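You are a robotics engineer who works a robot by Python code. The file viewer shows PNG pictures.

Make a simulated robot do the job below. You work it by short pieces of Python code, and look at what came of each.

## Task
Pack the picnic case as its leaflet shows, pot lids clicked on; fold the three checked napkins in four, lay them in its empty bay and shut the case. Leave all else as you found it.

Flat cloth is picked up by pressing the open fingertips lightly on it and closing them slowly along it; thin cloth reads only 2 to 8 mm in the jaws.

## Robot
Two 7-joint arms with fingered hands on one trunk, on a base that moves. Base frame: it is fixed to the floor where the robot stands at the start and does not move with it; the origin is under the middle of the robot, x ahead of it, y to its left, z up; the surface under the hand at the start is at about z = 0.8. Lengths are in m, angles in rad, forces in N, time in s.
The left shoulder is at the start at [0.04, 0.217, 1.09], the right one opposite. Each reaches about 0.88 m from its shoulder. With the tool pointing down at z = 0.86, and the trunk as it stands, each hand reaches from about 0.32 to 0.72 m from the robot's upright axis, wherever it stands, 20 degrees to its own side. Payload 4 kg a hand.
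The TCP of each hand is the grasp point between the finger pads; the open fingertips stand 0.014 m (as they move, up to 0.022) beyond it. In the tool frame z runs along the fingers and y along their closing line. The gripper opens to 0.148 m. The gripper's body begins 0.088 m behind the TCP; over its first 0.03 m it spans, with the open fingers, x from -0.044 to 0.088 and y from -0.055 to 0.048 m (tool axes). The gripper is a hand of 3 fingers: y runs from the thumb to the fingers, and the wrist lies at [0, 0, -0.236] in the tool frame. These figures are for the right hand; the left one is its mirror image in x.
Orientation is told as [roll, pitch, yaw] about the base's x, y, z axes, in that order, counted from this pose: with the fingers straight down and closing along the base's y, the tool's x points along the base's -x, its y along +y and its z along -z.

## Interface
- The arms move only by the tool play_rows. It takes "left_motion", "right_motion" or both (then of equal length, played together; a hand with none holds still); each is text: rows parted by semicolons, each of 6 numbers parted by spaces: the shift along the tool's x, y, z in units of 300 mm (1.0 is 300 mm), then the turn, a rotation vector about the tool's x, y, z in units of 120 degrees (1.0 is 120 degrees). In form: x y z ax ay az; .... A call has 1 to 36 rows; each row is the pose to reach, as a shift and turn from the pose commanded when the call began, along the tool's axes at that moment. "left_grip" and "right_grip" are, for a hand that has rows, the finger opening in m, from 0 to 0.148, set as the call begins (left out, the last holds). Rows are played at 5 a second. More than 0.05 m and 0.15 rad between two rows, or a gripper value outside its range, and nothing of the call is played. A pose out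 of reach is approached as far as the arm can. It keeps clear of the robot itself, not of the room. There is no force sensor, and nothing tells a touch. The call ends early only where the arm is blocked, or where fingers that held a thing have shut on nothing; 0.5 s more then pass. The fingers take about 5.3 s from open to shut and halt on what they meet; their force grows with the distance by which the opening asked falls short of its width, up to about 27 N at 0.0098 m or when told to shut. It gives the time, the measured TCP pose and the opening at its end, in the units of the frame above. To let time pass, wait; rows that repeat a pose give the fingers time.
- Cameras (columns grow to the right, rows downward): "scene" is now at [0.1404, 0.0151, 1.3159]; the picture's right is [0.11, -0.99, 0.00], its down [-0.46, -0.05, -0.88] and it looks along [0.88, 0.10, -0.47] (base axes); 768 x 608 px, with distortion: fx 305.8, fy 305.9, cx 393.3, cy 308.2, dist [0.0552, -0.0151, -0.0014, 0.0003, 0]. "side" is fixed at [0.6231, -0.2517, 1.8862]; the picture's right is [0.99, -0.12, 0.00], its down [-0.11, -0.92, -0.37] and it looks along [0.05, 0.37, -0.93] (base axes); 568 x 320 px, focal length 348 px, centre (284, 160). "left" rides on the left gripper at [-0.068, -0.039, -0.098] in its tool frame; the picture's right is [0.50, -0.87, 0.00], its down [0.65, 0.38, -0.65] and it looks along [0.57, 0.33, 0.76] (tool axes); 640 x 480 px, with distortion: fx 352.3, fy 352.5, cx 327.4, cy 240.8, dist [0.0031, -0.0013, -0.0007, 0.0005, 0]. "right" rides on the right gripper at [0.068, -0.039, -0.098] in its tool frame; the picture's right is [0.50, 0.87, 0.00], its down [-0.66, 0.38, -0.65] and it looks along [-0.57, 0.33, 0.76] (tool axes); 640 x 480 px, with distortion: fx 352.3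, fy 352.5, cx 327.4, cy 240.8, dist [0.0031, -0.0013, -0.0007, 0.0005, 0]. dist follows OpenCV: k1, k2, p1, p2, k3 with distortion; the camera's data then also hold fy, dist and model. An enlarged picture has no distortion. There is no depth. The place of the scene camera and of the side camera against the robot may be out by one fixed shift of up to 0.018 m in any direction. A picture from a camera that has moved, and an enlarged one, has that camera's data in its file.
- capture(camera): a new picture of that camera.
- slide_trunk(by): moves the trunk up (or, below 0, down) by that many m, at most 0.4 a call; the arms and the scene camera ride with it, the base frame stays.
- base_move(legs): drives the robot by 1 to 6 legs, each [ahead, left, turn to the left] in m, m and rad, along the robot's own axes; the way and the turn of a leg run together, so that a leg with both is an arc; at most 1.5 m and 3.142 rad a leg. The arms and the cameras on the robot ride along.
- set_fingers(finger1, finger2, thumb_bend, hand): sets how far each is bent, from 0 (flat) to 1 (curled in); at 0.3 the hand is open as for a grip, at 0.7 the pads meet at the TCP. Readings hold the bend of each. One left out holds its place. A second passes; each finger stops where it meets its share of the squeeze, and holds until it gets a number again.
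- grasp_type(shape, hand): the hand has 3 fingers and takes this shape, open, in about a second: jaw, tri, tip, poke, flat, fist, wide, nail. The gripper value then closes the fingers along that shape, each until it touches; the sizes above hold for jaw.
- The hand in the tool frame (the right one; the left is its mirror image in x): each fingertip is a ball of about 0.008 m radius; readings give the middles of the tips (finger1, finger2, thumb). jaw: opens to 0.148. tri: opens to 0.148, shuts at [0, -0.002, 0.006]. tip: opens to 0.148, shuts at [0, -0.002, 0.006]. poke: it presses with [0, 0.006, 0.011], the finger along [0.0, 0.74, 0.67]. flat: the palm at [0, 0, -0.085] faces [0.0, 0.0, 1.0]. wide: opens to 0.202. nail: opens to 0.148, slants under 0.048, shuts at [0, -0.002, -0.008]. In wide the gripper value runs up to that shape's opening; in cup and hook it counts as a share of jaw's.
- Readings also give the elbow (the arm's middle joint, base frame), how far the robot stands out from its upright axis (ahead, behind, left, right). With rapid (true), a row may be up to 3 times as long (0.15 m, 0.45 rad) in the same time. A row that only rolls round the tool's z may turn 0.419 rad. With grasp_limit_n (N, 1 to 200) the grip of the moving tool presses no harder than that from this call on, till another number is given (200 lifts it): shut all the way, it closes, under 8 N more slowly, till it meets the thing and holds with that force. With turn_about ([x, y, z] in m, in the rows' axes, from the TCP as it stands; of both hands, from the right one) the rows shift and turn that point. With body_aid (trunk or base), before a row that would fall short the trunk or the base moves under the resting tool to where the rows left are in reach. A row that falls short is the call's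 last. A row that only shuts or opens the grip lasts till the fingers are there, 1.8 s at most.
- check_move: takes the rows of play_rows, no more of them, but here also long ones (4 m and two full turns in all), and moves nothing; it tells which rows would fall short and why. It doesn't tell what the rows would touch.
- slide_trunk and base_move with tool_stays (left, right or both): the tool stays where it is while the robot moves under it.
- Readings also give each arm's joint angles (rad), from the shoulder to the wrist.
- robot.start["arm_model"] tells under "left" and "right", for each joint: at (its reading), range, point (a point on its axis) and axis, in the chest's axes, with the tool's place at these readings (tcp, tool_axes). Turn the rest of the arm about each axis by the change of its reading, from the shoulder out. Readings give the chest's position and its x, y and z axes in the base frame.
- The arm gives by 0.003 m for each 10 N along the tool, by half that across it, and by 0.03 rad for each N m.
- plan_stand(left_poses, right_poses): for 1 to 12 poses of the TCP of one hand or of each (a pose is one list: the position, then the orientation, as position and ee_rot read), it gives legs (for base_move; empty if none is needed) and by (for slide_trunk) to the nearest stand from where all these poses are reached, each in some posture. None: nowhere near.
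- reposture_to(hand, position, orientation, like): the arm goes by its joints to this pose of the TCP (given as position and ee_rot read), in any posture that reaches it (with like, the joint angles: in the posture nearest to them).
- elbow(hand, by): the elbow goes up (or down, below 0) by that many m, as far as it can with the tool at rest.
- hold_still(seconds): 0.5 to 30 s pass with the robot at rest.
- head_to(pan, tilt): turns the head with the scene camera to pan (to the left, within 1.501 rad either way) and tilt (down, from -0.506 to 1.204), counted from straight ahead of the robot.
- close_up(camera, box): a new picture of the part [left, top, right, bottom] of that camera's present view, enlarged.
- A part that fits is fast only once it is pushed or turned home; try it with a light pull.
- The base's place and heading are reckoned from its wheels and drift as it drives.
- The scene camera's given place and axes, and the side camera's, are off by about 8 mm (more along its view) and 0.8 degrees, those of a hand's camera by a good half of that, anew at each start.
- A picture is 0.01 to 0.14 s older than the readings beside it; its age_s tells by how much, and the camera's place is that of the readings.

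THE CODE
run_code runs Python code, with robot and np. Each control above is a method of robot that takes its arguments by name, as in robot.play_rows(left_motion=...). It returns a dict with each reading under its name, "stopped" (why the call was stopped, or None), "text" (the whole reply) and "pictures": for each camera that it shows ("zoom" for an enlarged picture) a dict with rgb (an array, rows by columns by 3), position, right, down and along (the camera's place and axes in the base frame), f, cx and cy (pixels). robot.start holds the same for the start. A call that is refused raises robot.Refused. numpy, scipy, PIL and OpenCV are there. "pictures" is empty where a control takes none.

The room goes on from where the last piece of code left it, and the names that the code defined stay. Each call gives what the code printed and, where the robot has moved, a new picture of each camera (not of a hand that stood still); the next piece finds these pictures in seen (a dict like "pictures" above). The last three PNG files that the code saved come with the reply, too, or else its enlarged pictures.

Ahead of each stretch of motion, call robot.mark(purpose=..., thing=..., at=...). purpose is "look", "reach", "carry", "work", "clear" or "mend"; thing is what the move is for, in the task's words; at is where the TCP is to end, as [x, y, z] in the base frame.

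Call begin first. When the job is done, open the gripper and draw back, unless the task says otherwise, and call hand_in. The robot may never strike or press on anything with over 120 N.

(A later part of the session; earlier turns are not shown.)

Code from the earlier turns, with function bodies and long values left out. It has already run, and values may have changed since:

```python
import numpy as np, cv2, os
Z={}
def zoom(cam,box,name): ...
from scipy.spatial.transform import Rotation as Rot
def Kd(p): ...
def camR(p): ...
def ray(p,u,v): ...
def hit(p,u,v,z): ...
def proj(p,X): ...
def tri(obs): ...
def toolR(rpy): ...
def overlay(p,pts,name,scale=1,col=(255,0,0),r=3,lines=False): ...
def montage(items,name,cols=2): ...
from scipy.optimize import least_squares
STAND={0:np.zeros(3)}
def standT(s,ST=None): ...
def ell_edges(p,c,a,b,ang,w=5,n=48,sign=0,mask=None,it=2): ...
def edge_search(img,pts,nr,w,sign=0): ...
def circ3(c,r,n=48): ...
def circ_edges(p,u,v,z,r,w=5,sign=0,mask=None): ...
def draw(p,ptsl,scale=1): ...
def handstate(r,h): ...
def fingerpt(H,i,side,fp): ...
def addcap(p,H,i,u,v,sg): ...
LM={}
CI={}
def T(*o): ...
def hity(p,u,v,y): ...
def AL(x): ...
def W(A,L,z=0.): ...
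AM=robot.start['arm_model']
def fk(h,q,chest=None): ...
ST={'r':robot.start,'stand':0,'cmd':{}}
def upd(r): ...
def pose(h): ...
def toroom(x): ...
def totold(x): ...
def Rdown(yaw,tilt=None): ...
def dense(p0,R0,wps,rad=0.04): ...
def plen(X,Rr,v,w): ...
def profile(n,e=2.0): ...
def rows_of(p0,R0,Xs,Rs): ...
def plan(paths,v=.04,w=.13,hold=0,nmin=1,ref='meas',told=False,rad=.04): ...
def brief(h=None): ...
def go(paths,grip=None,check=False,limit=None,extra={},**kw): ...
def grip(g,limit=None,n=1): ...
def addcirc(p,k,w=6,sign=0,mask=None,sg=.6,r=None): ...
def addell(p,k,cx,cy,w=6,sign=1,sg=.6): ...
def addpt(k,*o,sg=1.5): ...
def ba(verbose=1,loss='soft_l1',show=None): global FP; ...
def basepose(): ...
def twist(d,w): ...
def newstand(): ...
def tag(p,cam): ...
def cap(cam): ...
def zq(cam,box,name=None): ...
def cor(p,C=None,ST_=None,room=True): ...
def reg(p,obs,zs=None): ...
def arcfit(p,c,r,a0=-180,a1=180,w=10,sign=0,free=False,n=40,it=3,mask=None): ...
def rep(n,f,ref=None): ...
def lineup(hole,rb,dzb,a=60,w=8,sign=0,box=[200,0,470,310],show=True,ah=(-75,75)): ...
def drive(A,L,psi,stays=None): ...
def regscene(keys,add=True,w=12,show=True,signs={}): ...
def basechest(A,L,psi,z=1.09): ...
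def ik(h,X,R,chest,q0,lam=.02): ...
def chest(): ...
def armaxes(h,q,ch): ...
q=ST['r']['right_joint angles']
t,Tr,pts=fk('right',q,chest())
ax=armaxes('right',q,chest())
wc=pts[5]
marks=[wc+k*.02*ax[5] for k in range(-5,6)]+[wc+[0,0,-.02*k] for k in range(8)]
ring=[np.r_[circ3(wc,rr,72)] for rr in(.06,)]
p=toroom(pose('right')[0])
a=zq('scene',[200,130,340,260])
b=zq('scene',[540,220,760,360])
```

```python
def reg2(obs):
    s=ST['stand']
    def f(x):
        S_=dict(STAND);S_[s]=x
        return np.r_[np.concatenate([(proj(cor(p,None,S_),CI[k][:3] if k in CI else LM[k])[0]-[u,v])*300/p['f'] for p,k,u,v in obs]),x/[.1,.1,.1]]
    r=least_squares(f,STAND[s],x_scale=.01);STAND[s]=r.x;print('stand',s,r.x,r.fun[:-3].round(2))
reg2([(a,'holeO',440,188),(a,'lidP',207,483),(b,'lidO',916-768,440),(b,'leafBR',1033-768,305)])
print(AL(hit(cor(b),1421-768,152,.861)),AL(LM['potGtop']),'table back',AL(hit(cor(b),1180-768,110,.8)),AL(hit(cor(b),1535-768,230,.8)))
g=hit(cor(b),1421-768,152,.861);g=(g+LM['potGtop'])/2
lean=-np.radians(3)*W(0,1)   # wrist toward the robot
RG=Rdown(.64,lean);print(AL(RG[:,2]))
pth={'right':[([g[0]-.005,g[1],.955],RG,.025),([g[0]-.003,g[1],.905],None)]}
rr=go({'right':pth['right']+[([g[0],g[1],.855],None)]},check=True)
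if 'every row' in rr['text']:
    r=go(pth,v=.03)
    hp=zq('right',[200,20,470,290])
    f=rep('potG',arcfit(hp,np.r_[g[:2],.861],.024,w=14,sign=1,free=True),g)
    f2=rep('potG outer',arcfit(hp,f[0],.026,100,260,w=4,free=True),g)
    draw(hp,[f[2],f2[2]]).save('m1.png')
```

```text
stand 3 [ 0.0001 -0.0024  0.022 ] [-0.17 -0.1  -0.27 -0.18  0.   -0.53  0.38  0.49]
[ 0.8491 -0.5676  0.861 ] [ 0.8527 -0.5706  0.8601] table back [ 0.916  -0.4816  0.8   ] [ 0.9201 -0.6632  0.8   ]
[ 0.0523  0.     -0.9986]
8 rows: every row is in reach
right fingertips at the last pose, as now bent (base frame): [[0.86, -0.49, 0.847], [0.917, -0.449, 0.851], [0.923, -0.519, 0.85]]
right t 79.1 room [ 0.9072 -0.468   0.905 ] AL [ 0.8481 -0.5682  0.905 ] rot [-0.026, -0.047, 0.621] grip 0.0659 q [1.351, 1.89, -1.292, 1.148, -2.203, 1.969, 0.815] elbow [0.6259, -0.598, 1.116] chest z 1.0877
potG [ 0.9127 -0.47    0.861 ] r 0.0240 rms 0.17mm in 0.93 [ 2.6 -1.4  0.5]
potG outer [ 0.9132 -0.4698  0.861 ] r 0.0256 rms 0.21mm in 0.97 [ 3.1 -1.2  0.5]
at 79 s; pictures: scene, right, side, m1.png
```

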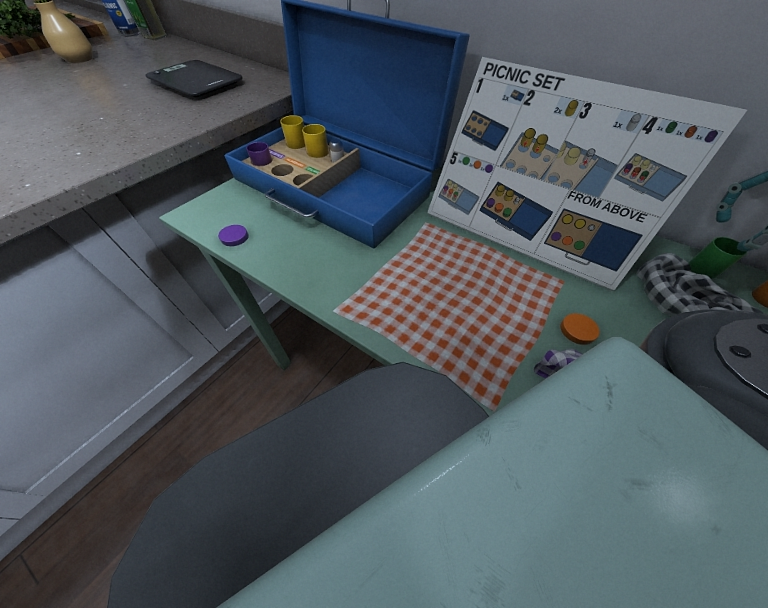

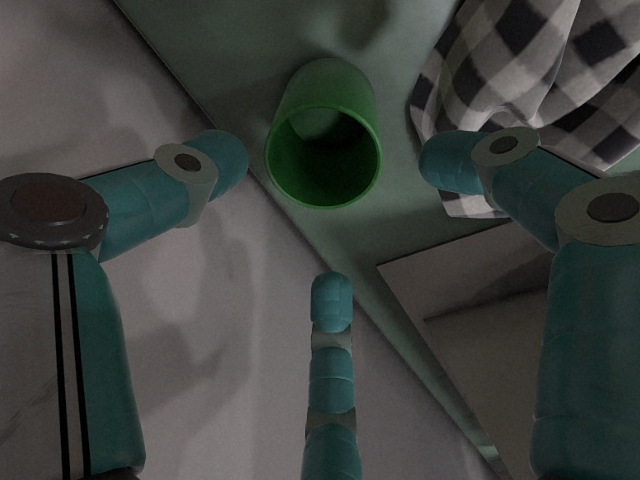

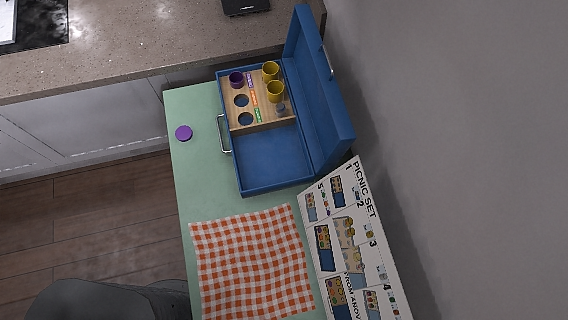

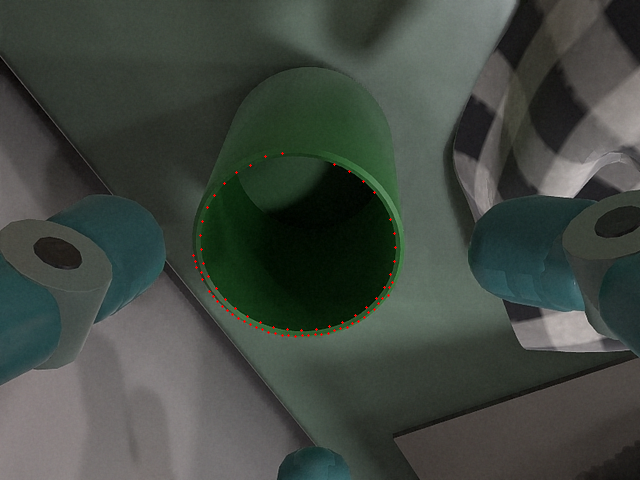

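```python
print('table back',AL(hit(cor(hp),0,55,.8)),AL(hit(cor(hp),310,440,.8)))
g=f[0]
r=go({'right':[([g[0],g[1],.885],RG),([g[0]-.0003,g[1],.856],None)]},v=.012)
r=grip({'right':0.04},limit=10,n=2)
RGrip=pose('right')[1];Rs_,_=standT(ST['stand']);RGrip=Rs_@RGrip
axis_tool=RGrip.T@np.array([0,0,-1.]);print('pot axis in tool',axis_tool)
def Rheld(yaw,ax):
    """tool orientation with the held thing's axis straight down"""
    R=Rdown(yaw);v=R@ax;k=np.cross(v,[0,0,-1.]);return Rot.from_rotvec(k/np.linalg.norm(k)*np.arcsin(np.linalg.norm(k))).as_matrix()@R
c=CI['holeG'];YG=np.radians(80-23.5)
robot.mark(purpose='carry',thing='green pot',at=[float(c[0]),float(c[1]),.865])
pth={'right':[([g[0]-.003,g[1],.945],None,.03),(W(.66,-.55,.96),Rheld(.7,axis_tool),.1),(W(.63,-.22,.96),None,.1),(W(.60,-.01,.955),Rheld(YG,axis_tool))]}
rr=go(pth,check=True)
hp=zq('right',[200,20,470,310])
```

```text
table back [ 0.9187 -0.64    0.8   ] [ 0.9186 -0.4558  0.8   ]
right t 80.9 room [ 0.9126 -0.4698  0.856 ] AL [ 0.8533 -0.5706  0.856 ] rot [-0.026, -0.047, 0.62] grip 0.0659 q [1.438, 1.876, -1.501, 1.126, -2.087, 1.791, 0.885] elbow [0.629, -0.595, 1.101] chest z 1.0877
right t 81.8 room [ 0.9127 -0.47    0.856 ] AL [ 0.8534 -0.5708  0.856 ] rot [-0.026, -0.047, 0.62] grip 0.0491 q [1.438, 1.876, -1.501, 1.124, -2.087, 1.791, 0.885] elbow [0.629, -0.595, 1.101] chest z 1.0877
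right tips [[0.0269, 0.0161, 0.0046], [-0.0275, 0.0163, 0.0048], [0.0005, -0.0312, 0.0052]] bend [0.58, 0.58, 0.57]
pot axis in tool [0.047  0.026  0.9986]
22 rows: every row is in reach
right fingertips at the last pose, as now bent (base frame): [[0.571, 0.036, 0.948], [0.602, 0.08, 0.95], [0.625, 0.031, 0.95]]
at 82 s; pictures: scene, right, side, 132_zoom.png
```

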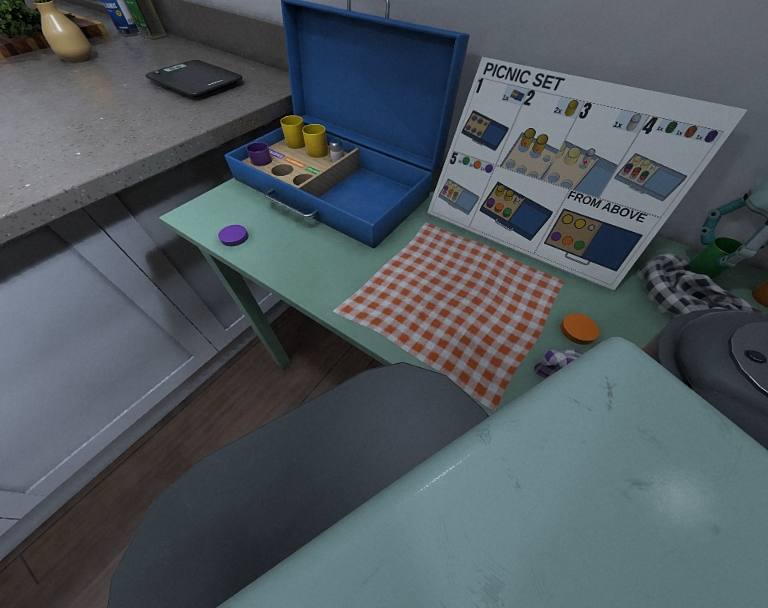

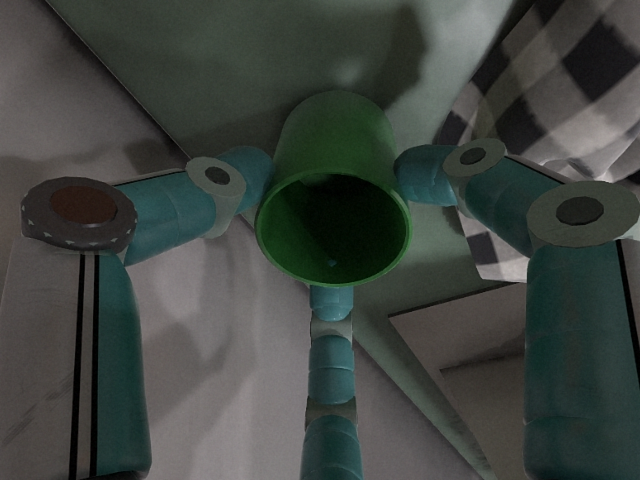

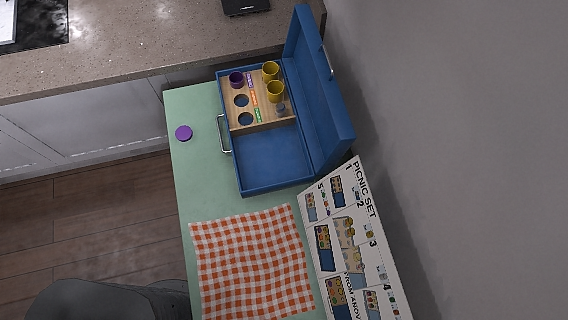

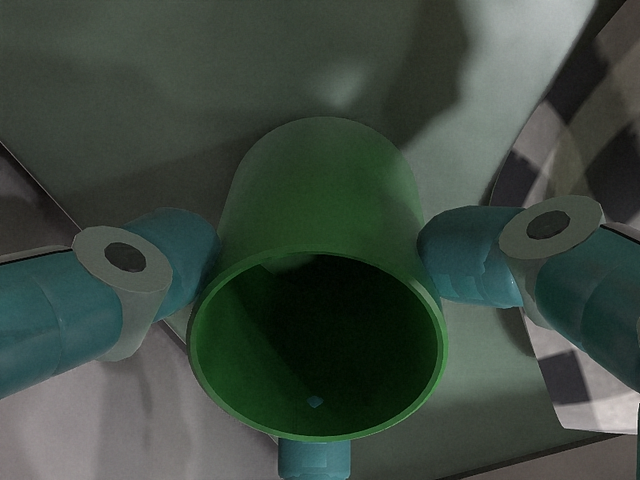

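```python
r=go(pth)
r=drive(.06,-.13,1.15)
a=zq('scene',[170,100,470,330])
hf=cap('right')
montage([draw(a,[proj(cor(a),circ3(CI[k][:3],CI[k][3])) for k in('holeO','holeG','lidP')]),draw(hf,[proj(cor(hf),circ3(CI[k][:3],CI[k][3])) for k in('holeO','holeG')])],'m1.png')
```

```text
right t 87.5 room [0.5984 0.0592 0.9546] AL [ 0.6013 -0.0093  0.9546] rot [-0.028, -0.045, 0.965] grip 0.0491 q [1.669, 0.812, -1.389, 1.424, -2.435, 2.295, 1.618] elbow [0.635, -0.226, 1.121] chest z 1.0879
legs [[0.2276970568125371, 0.1093297784193183, 0.0020182032407689565]]
base AL [ 0.0608 -0.1253  0.    ] psi 1.143981796759231 [0.072, -0.1168, 1.236]
left t 90.4 room [-0.1601  0.3497  1.1536] AL [-0.1193  0.3656  1.1536] rot [-0.002, 0.004, 1.23] grip 0.1478 q [-0.169, 2.328, 0.517, 1.723, -1.482, 2.058, -1.801] elbow [-0.337, 0.145, 1.342] chest z 1.0879
right t 90.4 room [0.5708 0.3098 0.9546] AL [0.6024 0.2428 0.9546] rot [-0.028, -0.045, 0.955] grip 0.0493 q [1.669, 0.813, -1.389, 1.424, -2.435, 2.295, 1.618] elbow [0.61, 0.024, 1.121] chest z 1.0879
at 90 s; pictures: scene, right, left, side, m1.png
```

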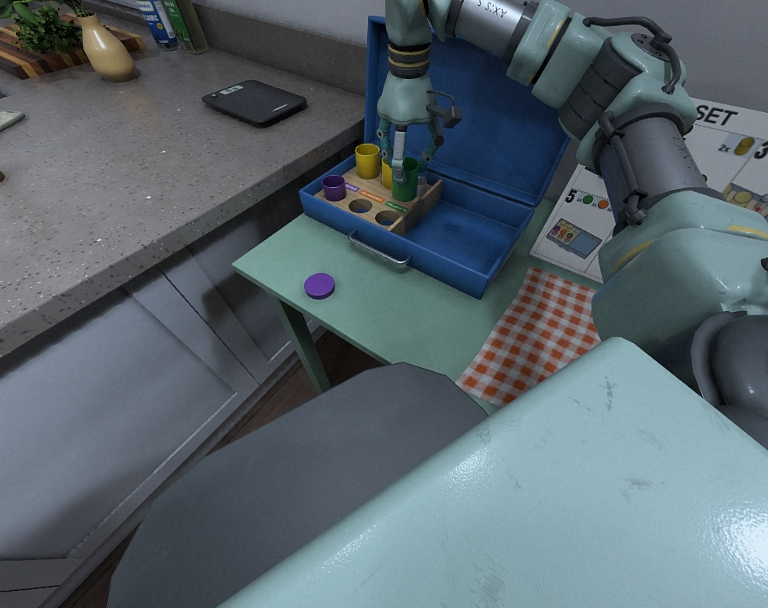

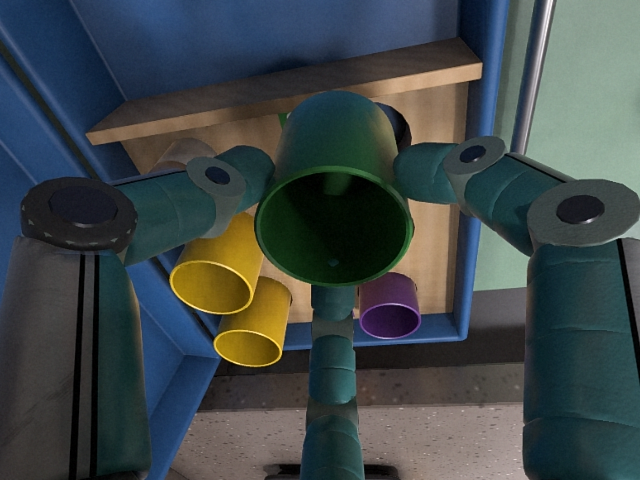

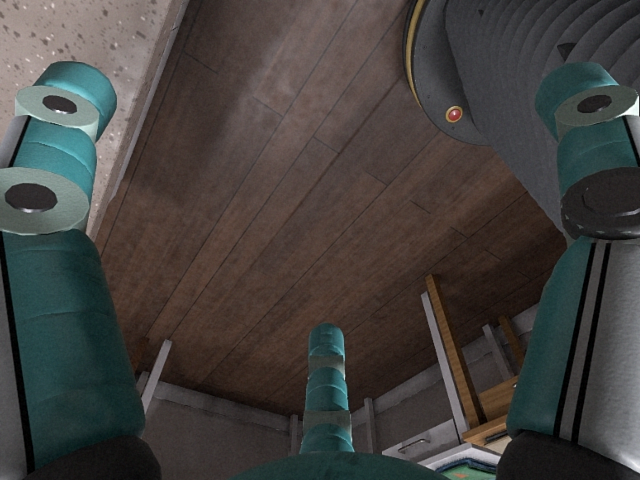

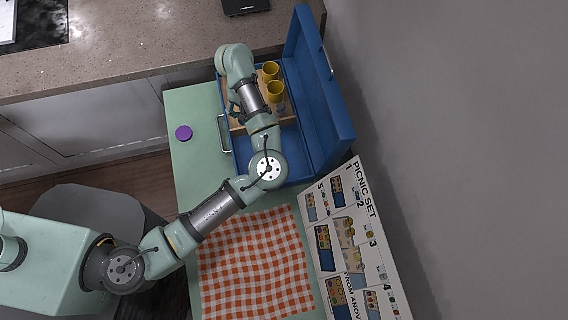

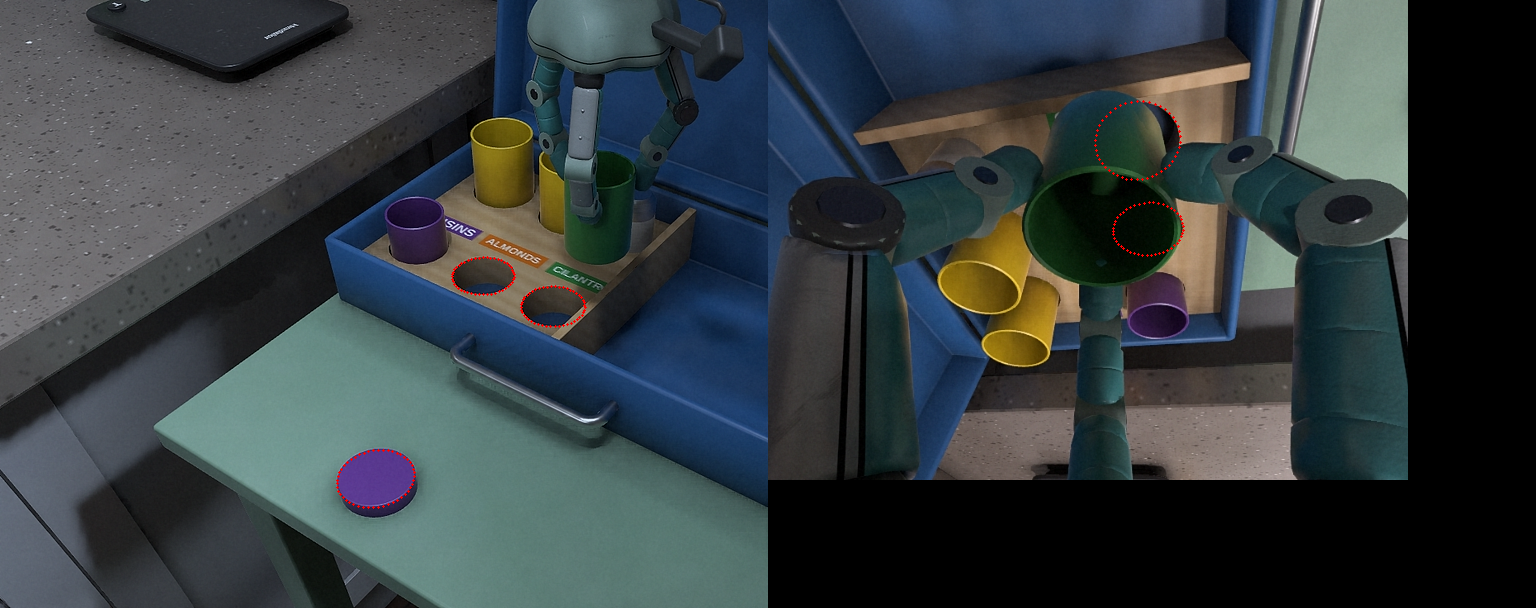

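```python
RG2=Rheld(YG,axis_tool)
r=go({'right':[([c[0],c[1],.94],RG2,.02),([c[0],c[1],.907],None)]},v=.025)
L_=lineup('holeG',.026,.057,a=65)
hp=zq('right',[200,20,470,310]);pt=toroom(pose('right')[0])
for dz in(.005,.004,.003): ft=rep('rim',arcfit(hp,pt+[0,0,dz],.024,w=8,sign=1,free=True),pt)
```

```text
right t 91.9 room [0.5528 0.3405 0.9073] AL [0.588  0.2754 0.9073] rot [-0.024, -0.052, 0.965] grip 0.0491 q [1.557, 0.737, -1.354, 1.374, -2.452, 2.189, 1.688] elbow [0.597, 0.05, 1.091] chest z 1.0879
hole [0.5537 0.3401 0.8354] r 0.0272 rms 0.17mm in 0.95 [ 0.6 -0.1  0. ]
bottom free [0.5525 0.3411 0.8503] r 0.0264 rms 0.09mm in 1.00 [ -0.4   0.7 -57. ]
bottom by size [ -0.5034  -0.5725 -54.6438]
bottom fixed [0.5524 0.3407 0.8503] r 0.0260 rms 0.16mm in 1.00 [ -0.4   0.2 -57. ]
rim [0.552  0.3402 0.9123] r 0.0242 rms 0.10mm in 1.00 [-0.8 -0.2  5. ]
rim [0.553  0.3418 0.9113] r 0.0256 rms 0.31mm in 0.93 [0.2 1.4 4. ]
rim [0.5522 0.342  0.9103] r 0.0248 rms 0.10mm in 1.00 [-0.7  1.5  3. ]
at 92 s; pictures: scene, right, side, m1.png
```

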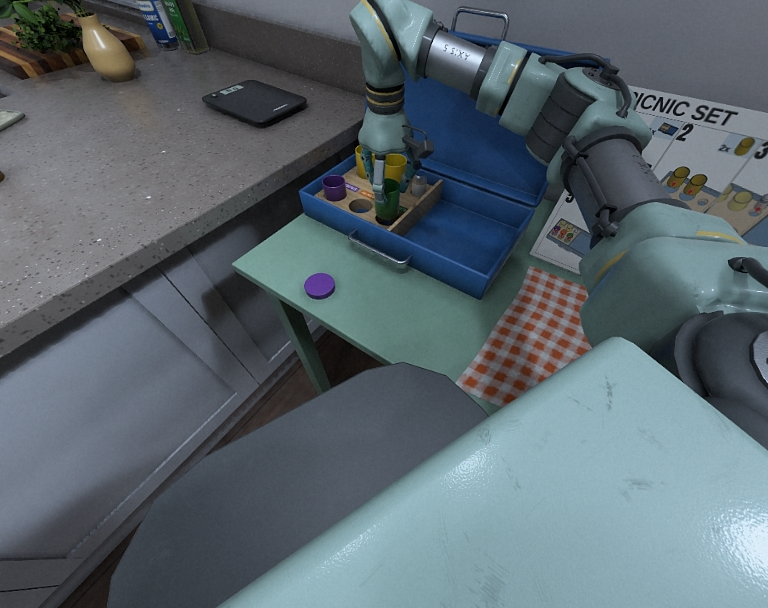

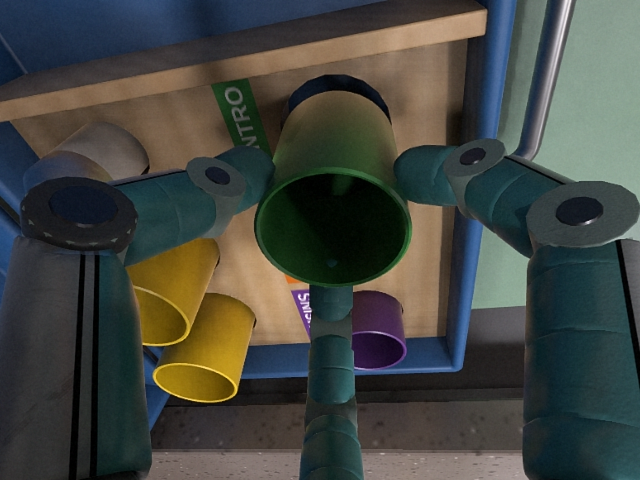

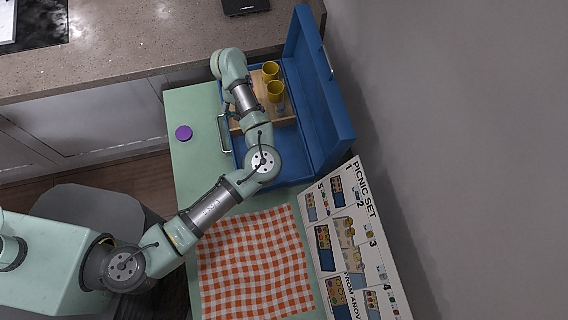

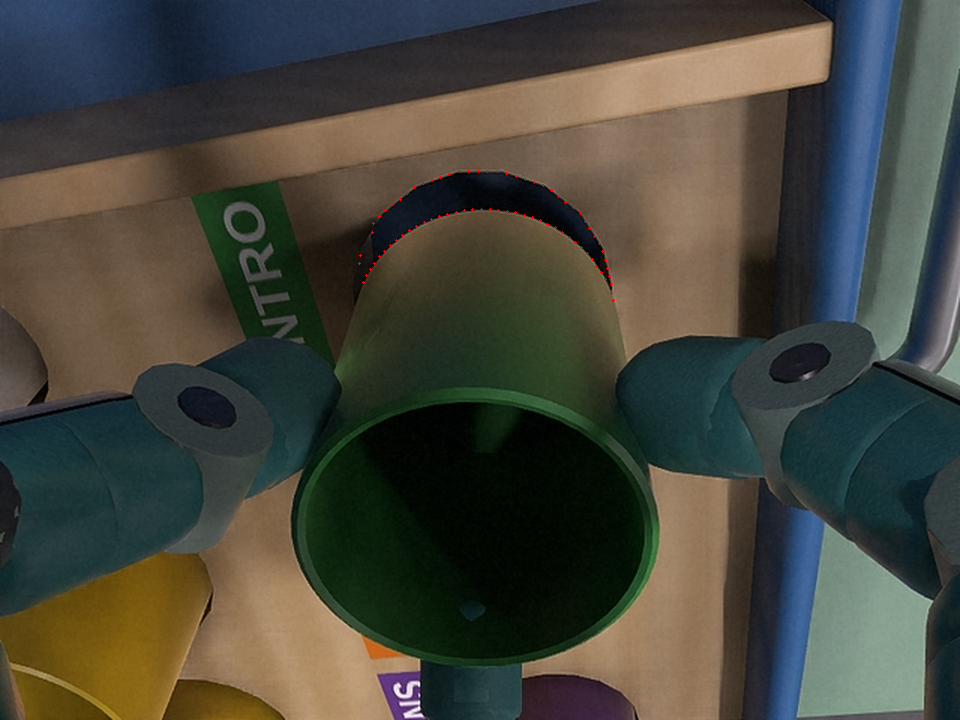

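```python
def seat(tx,R,z0,z1,name,op=.062,dz=.0045,rr=.024):
    r=go({'right':[([*tx,z0],R),([*tx,z1],None)]},v=.009,rad=.004)
    hp=zq('right',[200,20,470,310])
    pt=toroom(pose('right')[0]);ft=rep('rim',arcfit(hp,pt+[0,0,dz],rr,w=6,sign=1,free=True),pt)
    if abs(ft[1]-rr)<.0008 and not r['stopped'] and abs(pt[2]-z1)<.002:
        robot.mark(purpose='clear',thing=name,at=[float(tx[0]),float(tx[1]),.94])
        grip({'right':op});return True
    print('not released');return False
tx=L_[0][:2]-np.array([-.0004,0])
ok=seat(tx,RG2,.901,.8645,'green pot',dz=.005)
```

```text
right t 93.7 room [0.5542 0.3396 0.8647] AL [0.5892 0.2744 0.8647] rot [-0.023, -0.042, 0.963] grip 0.0493 q [1.464, 0.74, -1.33, 1.377, -2.456, 2.112, 1.728] elbow [0.597, 0.048, 1.065] chest z 1.0879
rim [0.5534 0.3391 0.8697] r 0.0242 rms 0.05mm in 1.00 [-0.8 -0.5  5. ]
right t 94.9 room [0.5541 0.3395 0.8646] AL [0.5891 0.2743 0.8646] rot [-0.023, -0.042, 0.963] grip 0.0624 q [1.464, 0.74, -1.33, 1.377, -2.456, 2.112, 1.728] elbow [0.597, 0.048, 1.065] chest z 1.0879
right tips [[0.034, 0.0193, 0.0048], [-0.0334, 0.0197, 0.0048], [0.0, -0.0391, 0.0056]] bend [0.53, 0.54, 0.53]
at 95 s; pictures: scene, right, side, 144_zoom.png
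```

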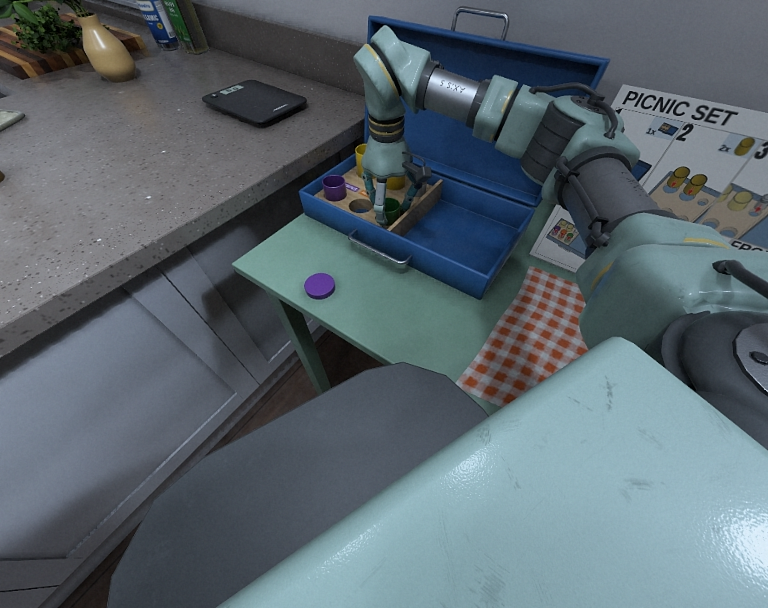

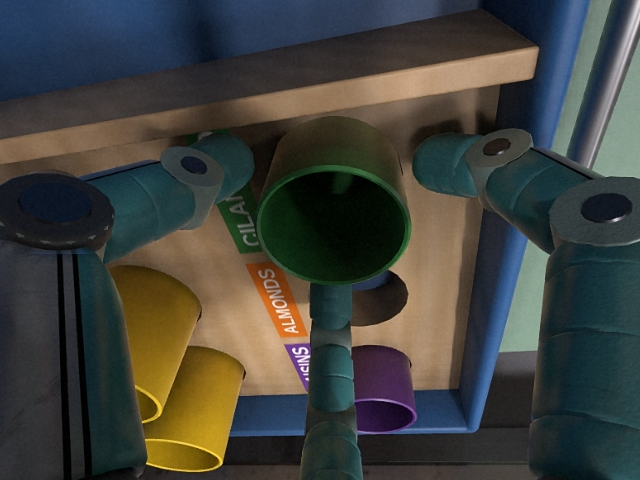

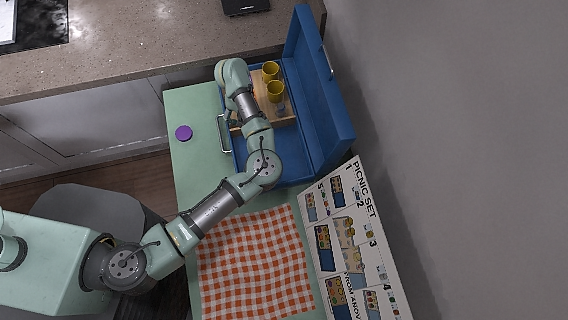

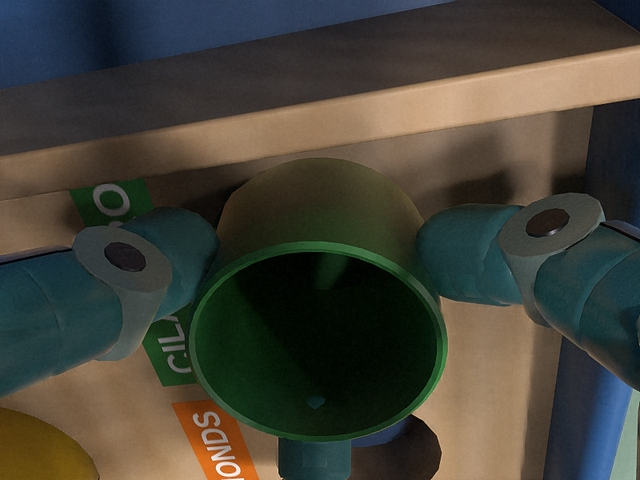

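```python
p=toroom(pose('right')[0]);g=LM['potOtop'].copy();g[2]=.861
pth={'right':[([p[0],p[1],.935],None,.03),(W(.645,-.05,.95),Rdown(.7),.2),(W(.645,-.38,.95),Rdown(.5))]}
rr=go(pth,check=True,v=.045)
assert 'every row' in rr['text']
robot.mark(purpose='reach',thing='orange pot',at=[float(g[0]),float(g[1]),.857])
r=go(pth,v=.045,grip={'right':.066})
r=drive(.06,-.385,1.15)
a=zq('scene',[200,130,340,260]);b=zq('scene',[540,220,760,360])
fa=arcfit(a,CI['lidP'],.0285,w=16);fb=arcfit(b,CI['lidO'],.0285,w=16);fo=arcfit(a,CI['holeO'],.0272,w=16,sign=1)
montage([draw(a,[fa[2],fo[2]]),draw(b,[fb[2]])],'m1.png')
print(fa[0]-CI['lidP'][:3],fb[0]-CI['lidO'][:3],fo[0]-CI['holeO'][:3])
```

```text
18 rows: every row is in reach
right fingertips at the last pose, as now bent (base frame): [[0.639, -0.315, 0.946], [0.698, -0.284, 0.946], [0.696, -0.351, 0.945]]
right t 99.1 room [ 0.6851 -0.3044  0.9509] AL [ 0.6461 -0.3803  0.9509] rot [-0.002, -0.007, 0.478] grip 0.0668 q [1.518, 2.409, -1.257, 1.887, -2.281, 2.29, 0.99] elbow [0.456, -0.475, 1.115] chest z 1.0914
legs [[-0.2370787884501168, -0.10603889204307287, 0.00601820324076896]]
base AL [ 0.0603 -0.3832  0.    ] psi 1.148981796759231 [0.0952, -0.3737, 1.241]
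left t 101.7 room [-0.1354  0.09    1.1537] AL [-0.1243  0.1048  1.1537] rot [-0.002, 0.003, 1.241] grip 0.1478 q [-0.183, 2.325, 0.518, 1.723, -1.482, 2.046, -1.792] elbow [-0.316, -0.113, 1.344] chest z 1.0914
right t 101.7 room [ 0.7154 -0.5556  0.951 ] AL [ 0.6475 -0.6333  0.951 ] rot [-0.005, -0.005, 0.487] grip 0.0668 q [1.518, 2.409, -1.257, 1.888, -2.283, 2.29, 0.993] elbow [0.483, -0.73, 1.115] chest z 1.0914
[ 0.0037 -0.0008  0.    ] [-0.0003 -0.0016  0.    ] [ 0.0041 -0.002   0.    ]
at 102 s; pictures: scene, right, left, side, m1.png
```

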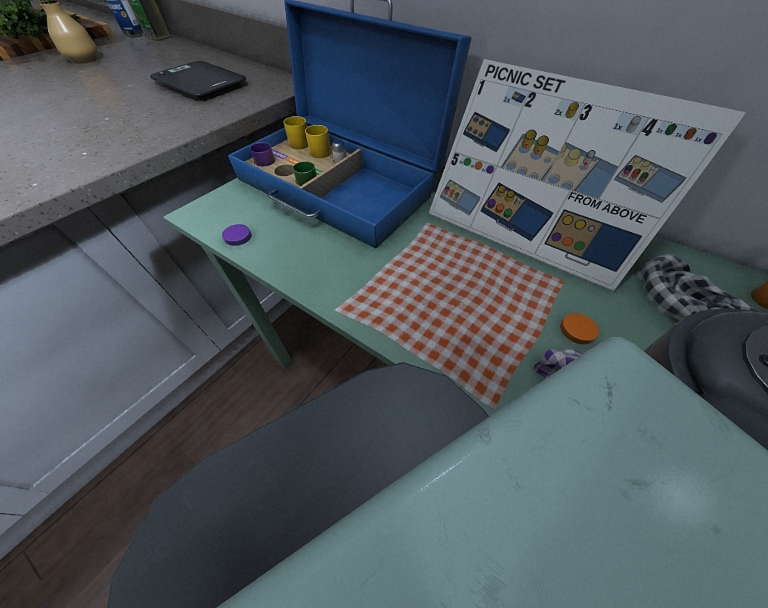

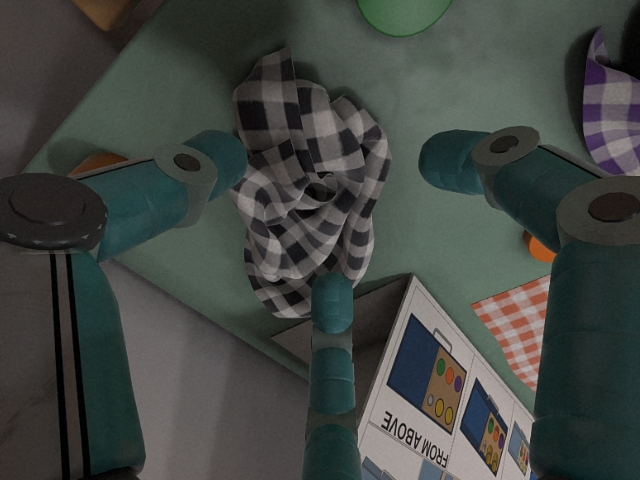

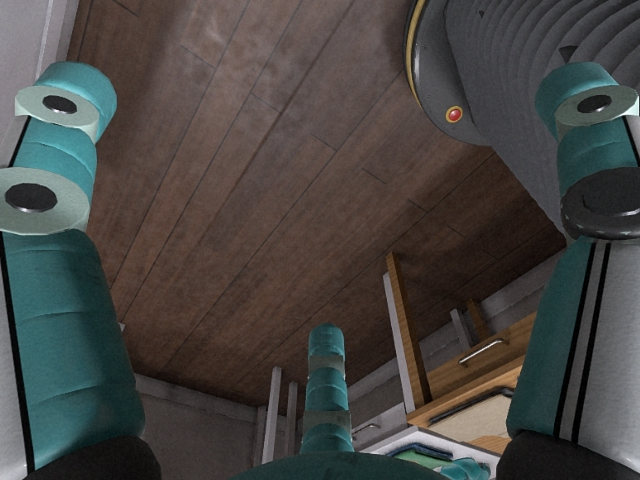

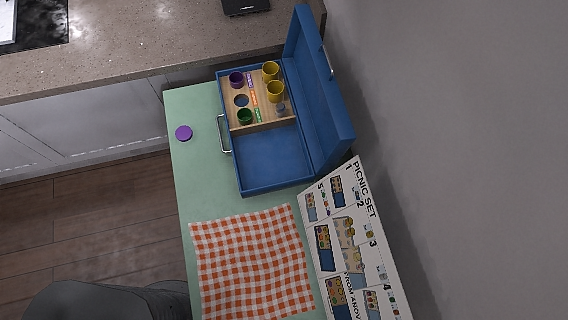

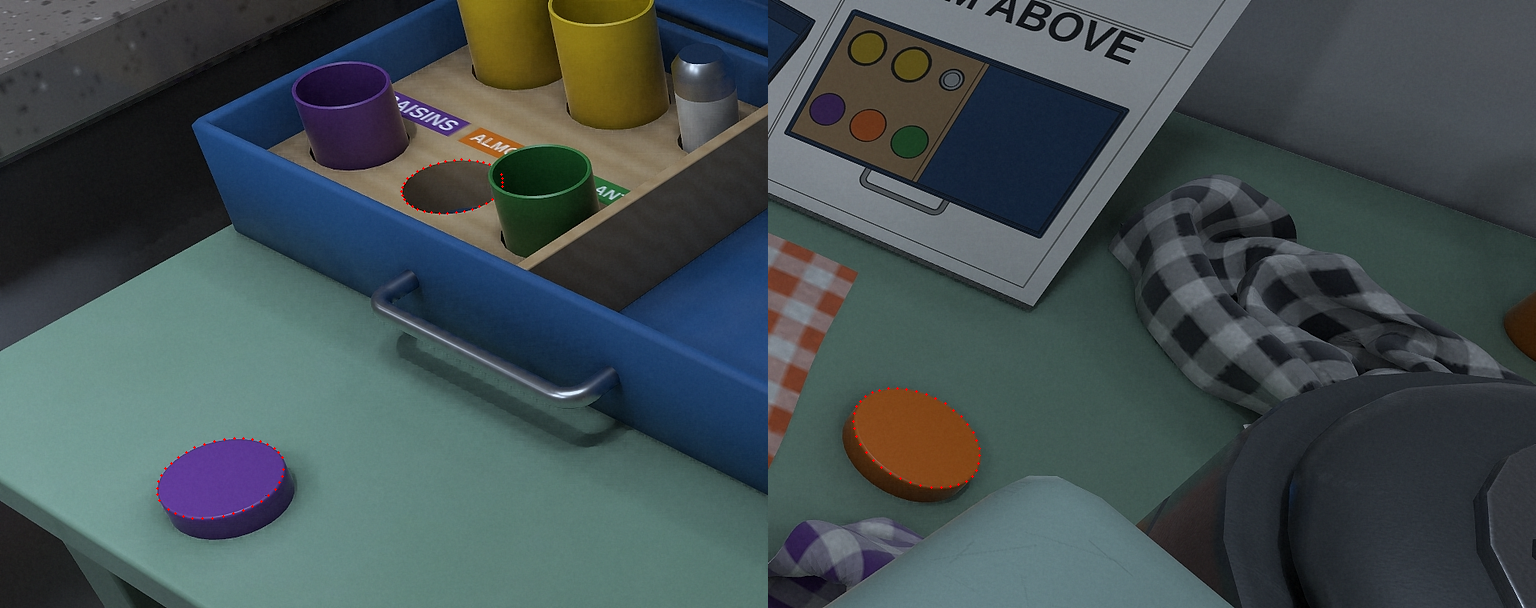

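```python
def regfit(pairs):
    A=np.array([totold(a) for a,b in pairs]);B=np.array([b[:3] for a,b in pairs]);s=ST['stand'];x0=STAND[s].copy()
    f=lambda x:np.r_[((A@Rot.from_euler('z',x[2]).as_matrix().T+[x[0],x[1],0]-B)[:,:2]/.0005).ravel(),(x-x0)/[.02,.02,.01]]
    r=least_squares(f,x0,x_scale=.01,loss='soft_l1');STAND[s]=r.x;print('stand',s,r.x,(r.fun[:-3]*.5).round(1))
regfit([(fa[0],CI['lidP']),(fb[0],CI['lidO']),(fo[0],CI['holeO'])])
Z['blk_h1']=zq('right',[200,30,440,330])
pth={'right':[([g[0]-.003,g[1],.945],Rdown(.64),.025),([g[0]-.002,g[1],.905],None)]}
rr=go({'right':pth['right']+[([g[0],g[1],.855],None)]},check=True)
if 'every row' in rr['text']:
    r=go(pth,v=.035)
    hp=zq('right',[200,20,470,290])
    f=rep('potO',arcfit(hp,np.r_[g[:2],.861],.024,w=14,sign=1,free=True),g)
    f2=rep('potO outer',arcfit(hp,f[0],.026,100,260,w=4,free=True),g)
    draw(hp,[f[2],f2[2]]).save('m1.png')
```

```text
stand 5 [-0.0016 -0.0037  0.0277] [ 0.1 -0.1 -0.1  0.5  0.  -0.2]
9 rows: every row is in reach
right fingertips at the last pose, as now bent (base frame): [[0.854, -0.606, 0.85], [0.911, -0.565, 0.85], [0.918, -0.636, 0.849]]
right t 104.3 room [ 0.9071 -0.5811  0.9043] AL [ 0.8352 -0.6805  0.9043] rot [-0.003, 0.0, 0.609] grip 0.0668 q [1.351, 1.943, -1.344, 0.843, -2.19, 2.005, 0.449] elbow [0.612, -0.615, 1.122] chest z 1.0914
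potO [ 0.9061 -0.5767  0.861 ] r 0.0240 rms 0.03mm in 1.00 [-3.1  4.1  0. ]
potO outer [ 0.9061 -0.5769  0.861 ] r 0.0261 rms 0.19mm in 0.93 [-3.1  3.9  0. ]
at 104 s; pictures: scene, right, side, m1.png
```

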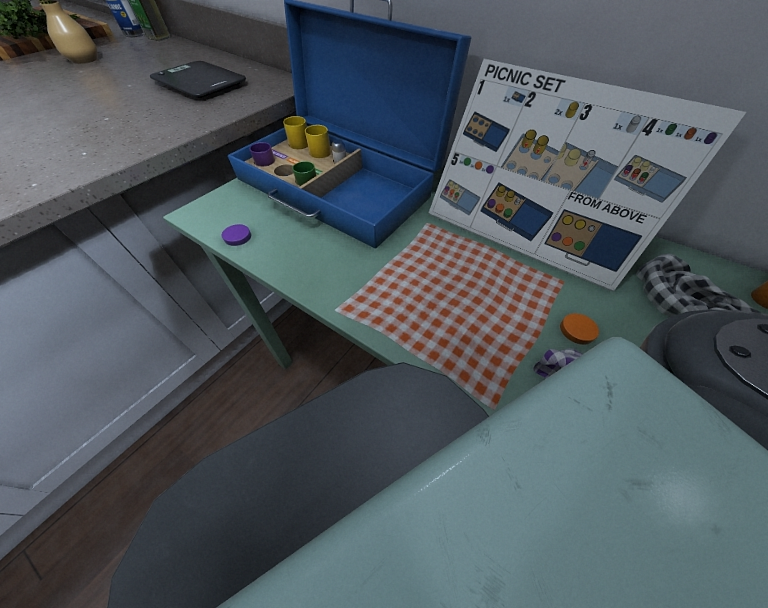

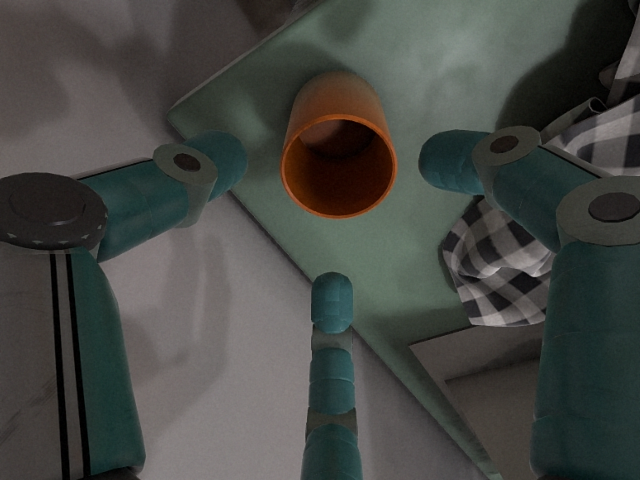

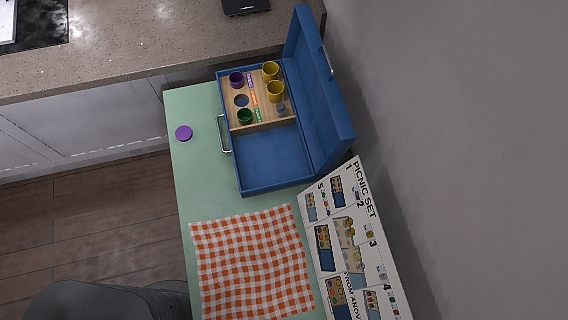

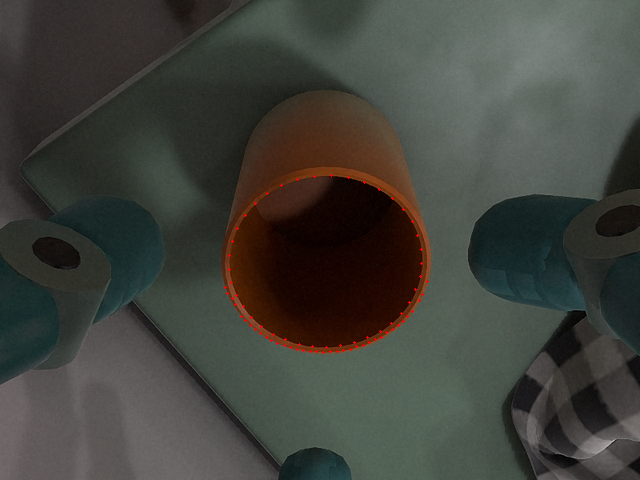

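```python
g=f[0]
r=go({'right':[([g[0],g[1],.888],Rdown(.64)),([g[0],g[1],.857],None)]},v=.012)
r=grip({'right':0.04},limit=10,n=2)
c=CI['holeO'];YO=.64
robot.mark(purpose='carry',thing='orange pot',at=[float(c[0]),float(c[1]),.865])
pth={'right':[([g[0]-.003,g[1],.94],None,.03),(W(.66,-.58,.955),Rdown(.7),.1),(W(.63,-.22,.955),None,.15),(W(.53,.08,.955),Rdown(.84))]}
rr=go(pth,check=True,v=.045)
assert 'every row' in rr['text'] and .045<ST['r']['right_grip_width']<.053
r=go(pth,v=.045)
r=drive(.05,-.04,.95)
a=zq('scene',[200,130,460,350])
fa=arcfit(a,CI['lidP'],.0285,w=16);fo=arcfit(a,CI['holeO'],.0272,w=16,sign=1)
montage([draw(a,[fa[2],fo[2]])],'m1.png',cols=1)
print(fa[0]-CI['lidP'][:3],fo[0]-CI['holeO'][:3])
```

```text
right t 106.9 room [ 0.9055 -0.5763  0.8577] AL [ 0.8341 -0.6756  0.8577] rot [0.007, 0.002, 0.618] grip 0.0668 q [1.539, 1.941, -1.552, 0.871, -2.168, 1.915, 0.508] elbow [0.611, -0.618, 1.095] chest z 1.0904
right t 108.1 room [ 0.9057 -0.5762  0.8577] AL [ 0.8343 -0.6755  0.8577] rot [0.007, 0.002, 0.618] grip 0.0491 q [1.539, 1.939, -1.552, 0.869, -2.166, 1.915, 0.508] elbow [0.612, -0.617, 1.095] chest z 1.0904
right tips [[0.0279, 0.0152, 0.0049], [-0.0272, 0.016, 0.0049], [-0.0001, -0.0301, 0.0055]] bend [0.58, 0.58, 0.57]
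23 rows: every row is in reach
right fingertips at the last pose, as now bent (base frame): [[0.494, 0.12, 0.948], [0.531, 0.161, 0.948], [0.546, 0.109, 0.948]]
right t 114.2 room [0.5192 0.1406 0.9523] AL [0.5318 0.0806 0.9523] rot [-0.005, -0.005, 0.81] grip 0.0487 q [1.67, 0.518, -1.41, 1.119, -2.405, 2.253, 1.794] elbow [0.566, -0.144, 1.129] chest z 1.0906
legs [[0.293948484782448, 0.17998215579977775, -0.204677374885452]]
base AL [ 0.0595 -0.0354  0.    ] psi 0.9506773748854519 [0.064, -0.0265, 1.037]
left t 117.6 room [-0.08    0.4768  1.1535] AL [-0.0252  0.4828  1.1535] rot [-0.002, 0.004, 1.033] grip 0.1478 q [-0.171, 2.323, 0.517, 1.731, -1.484, 2.051, -1.792] elbow [-0.288, 0.313, 1.343] chest z 1.0906
right t 117.6 room [0.5751 0.393  0.9529] AL [0.616  0.325  0.9529] rot [-0.005, -0.005, 0.602] grip 0.0482 q [1.672, 0.518, -1.41, 1.117, -2.405, 2.253, 1.792] elbow [0.572, 0.104, 1.13] chest z 1.0906
[ 0.0029 -0.0001  0.    ] [ 0.0031 -0.0003  0.    ]
at 118 s; pictures: scene, right, left, side, m1.png
```

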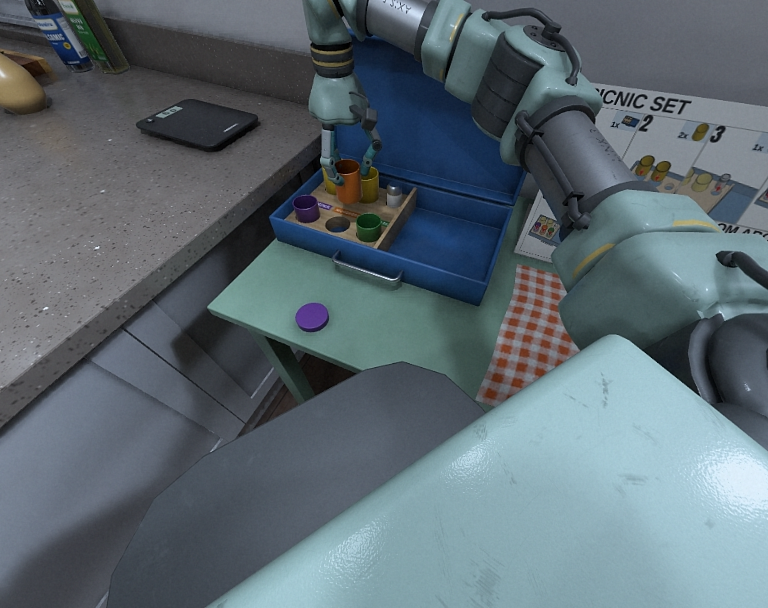

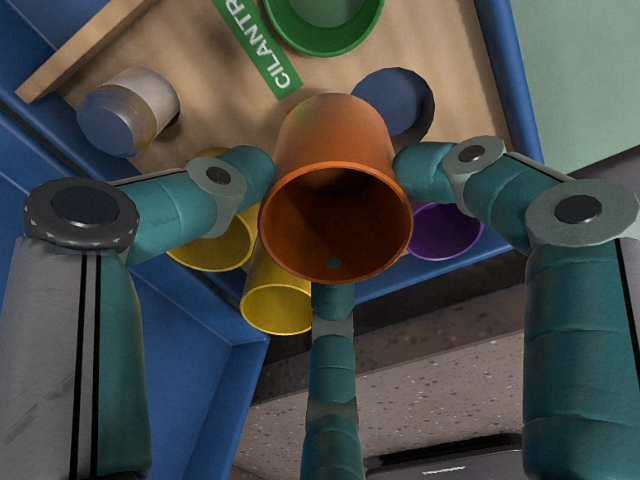

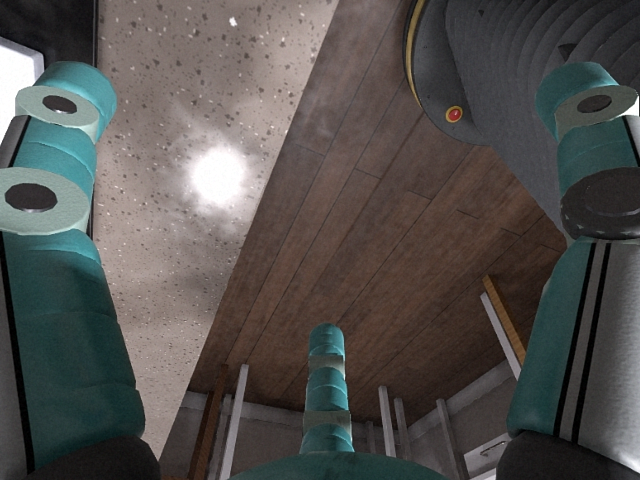

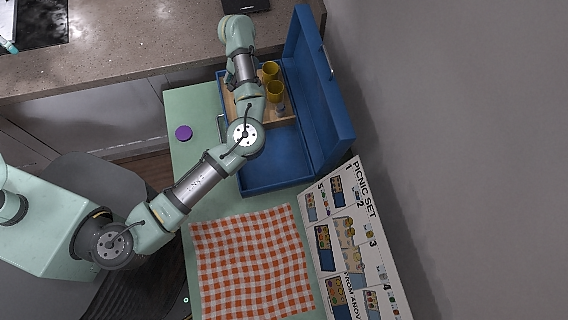

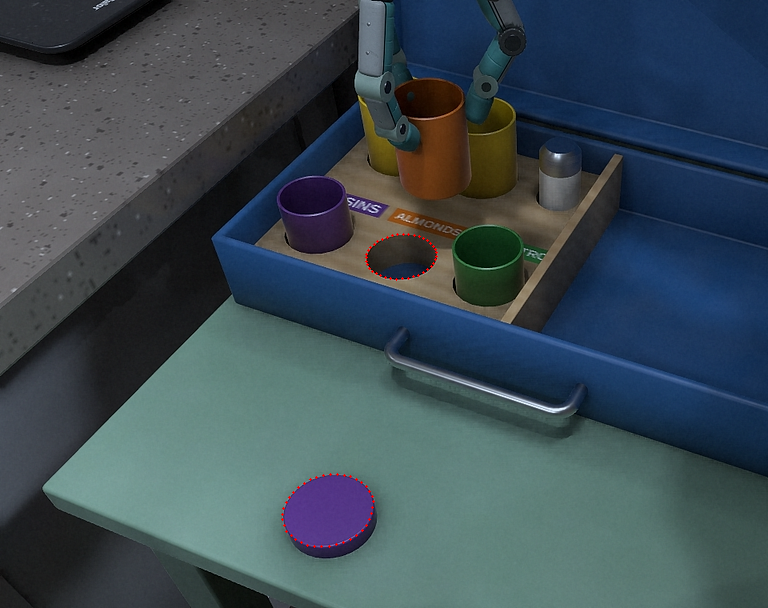

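```python
regfit([(fa[0],CI['lidP']),(fo[0],CI['holeO'])])
r=go({'right':[([c[0],c[1],.94],Rdown(YO),.02),([c[0],c[1],.908],None)]},v=.025)
L_=lineup('holeO',.026,.0585,a=60)
hp=zq('right',[200,20,470,310]);pt=toroom(pose('right')[0])
for dz in(.004,.003,.002): ft=rep('rim',arcfit(hp,pt+[0,0,dz],.024,w=6,sign=1,free=True),pt)
```

```text
stand 6 [-0.0041 -0.0041  0.029 ] [-0.  0.  0. -0.]
right t 119.1 room [0.5441 0.4145 0.9082] AL [0.5877 0.3499 0.9082] rot [0.0, -0.005, 0.613] grip 0.0484 q [1.576, 0.464, -1.374, 1.131, -2.419, 2.175, 1.892] elbow [0.561, 0.122, 1.099] chest z 1.0906
hole [0.5435 0.4135 0.8355] r 0.0272 rms 0.11mm in 1.00 [-0.7 -1.   0. ]
bottom free [0.5436 0.4155 0.8497] r 0.0264 rms 0.03mm in 1.00 [ -0.5   1.  -58.5]
bottom by size [ -0.8872   0.0601 -56.399 ]
bottom fixed [0.5434 0.4151 0.8497] r 0.0260 rms 0.07mm in 1.00 [ -0.7   0.6 -58.5]
rim [0.5435 0.4147 0.9122] r 0.0250 rms 0.30mm in 0.93 [-0.6  0.2  4. ]
rim [0.5427 0.4149 0.9112] r 0.0242 rms 0.13mm in 1.00 [-1.4  0.4  3. ]
rim [0.543  0.4157 0.9102] r 0.0245 rms 0.13mm in 1.00 [-1.   1.2  2. ]
at 119 s; pictures: scene, right, side, m1.png
```

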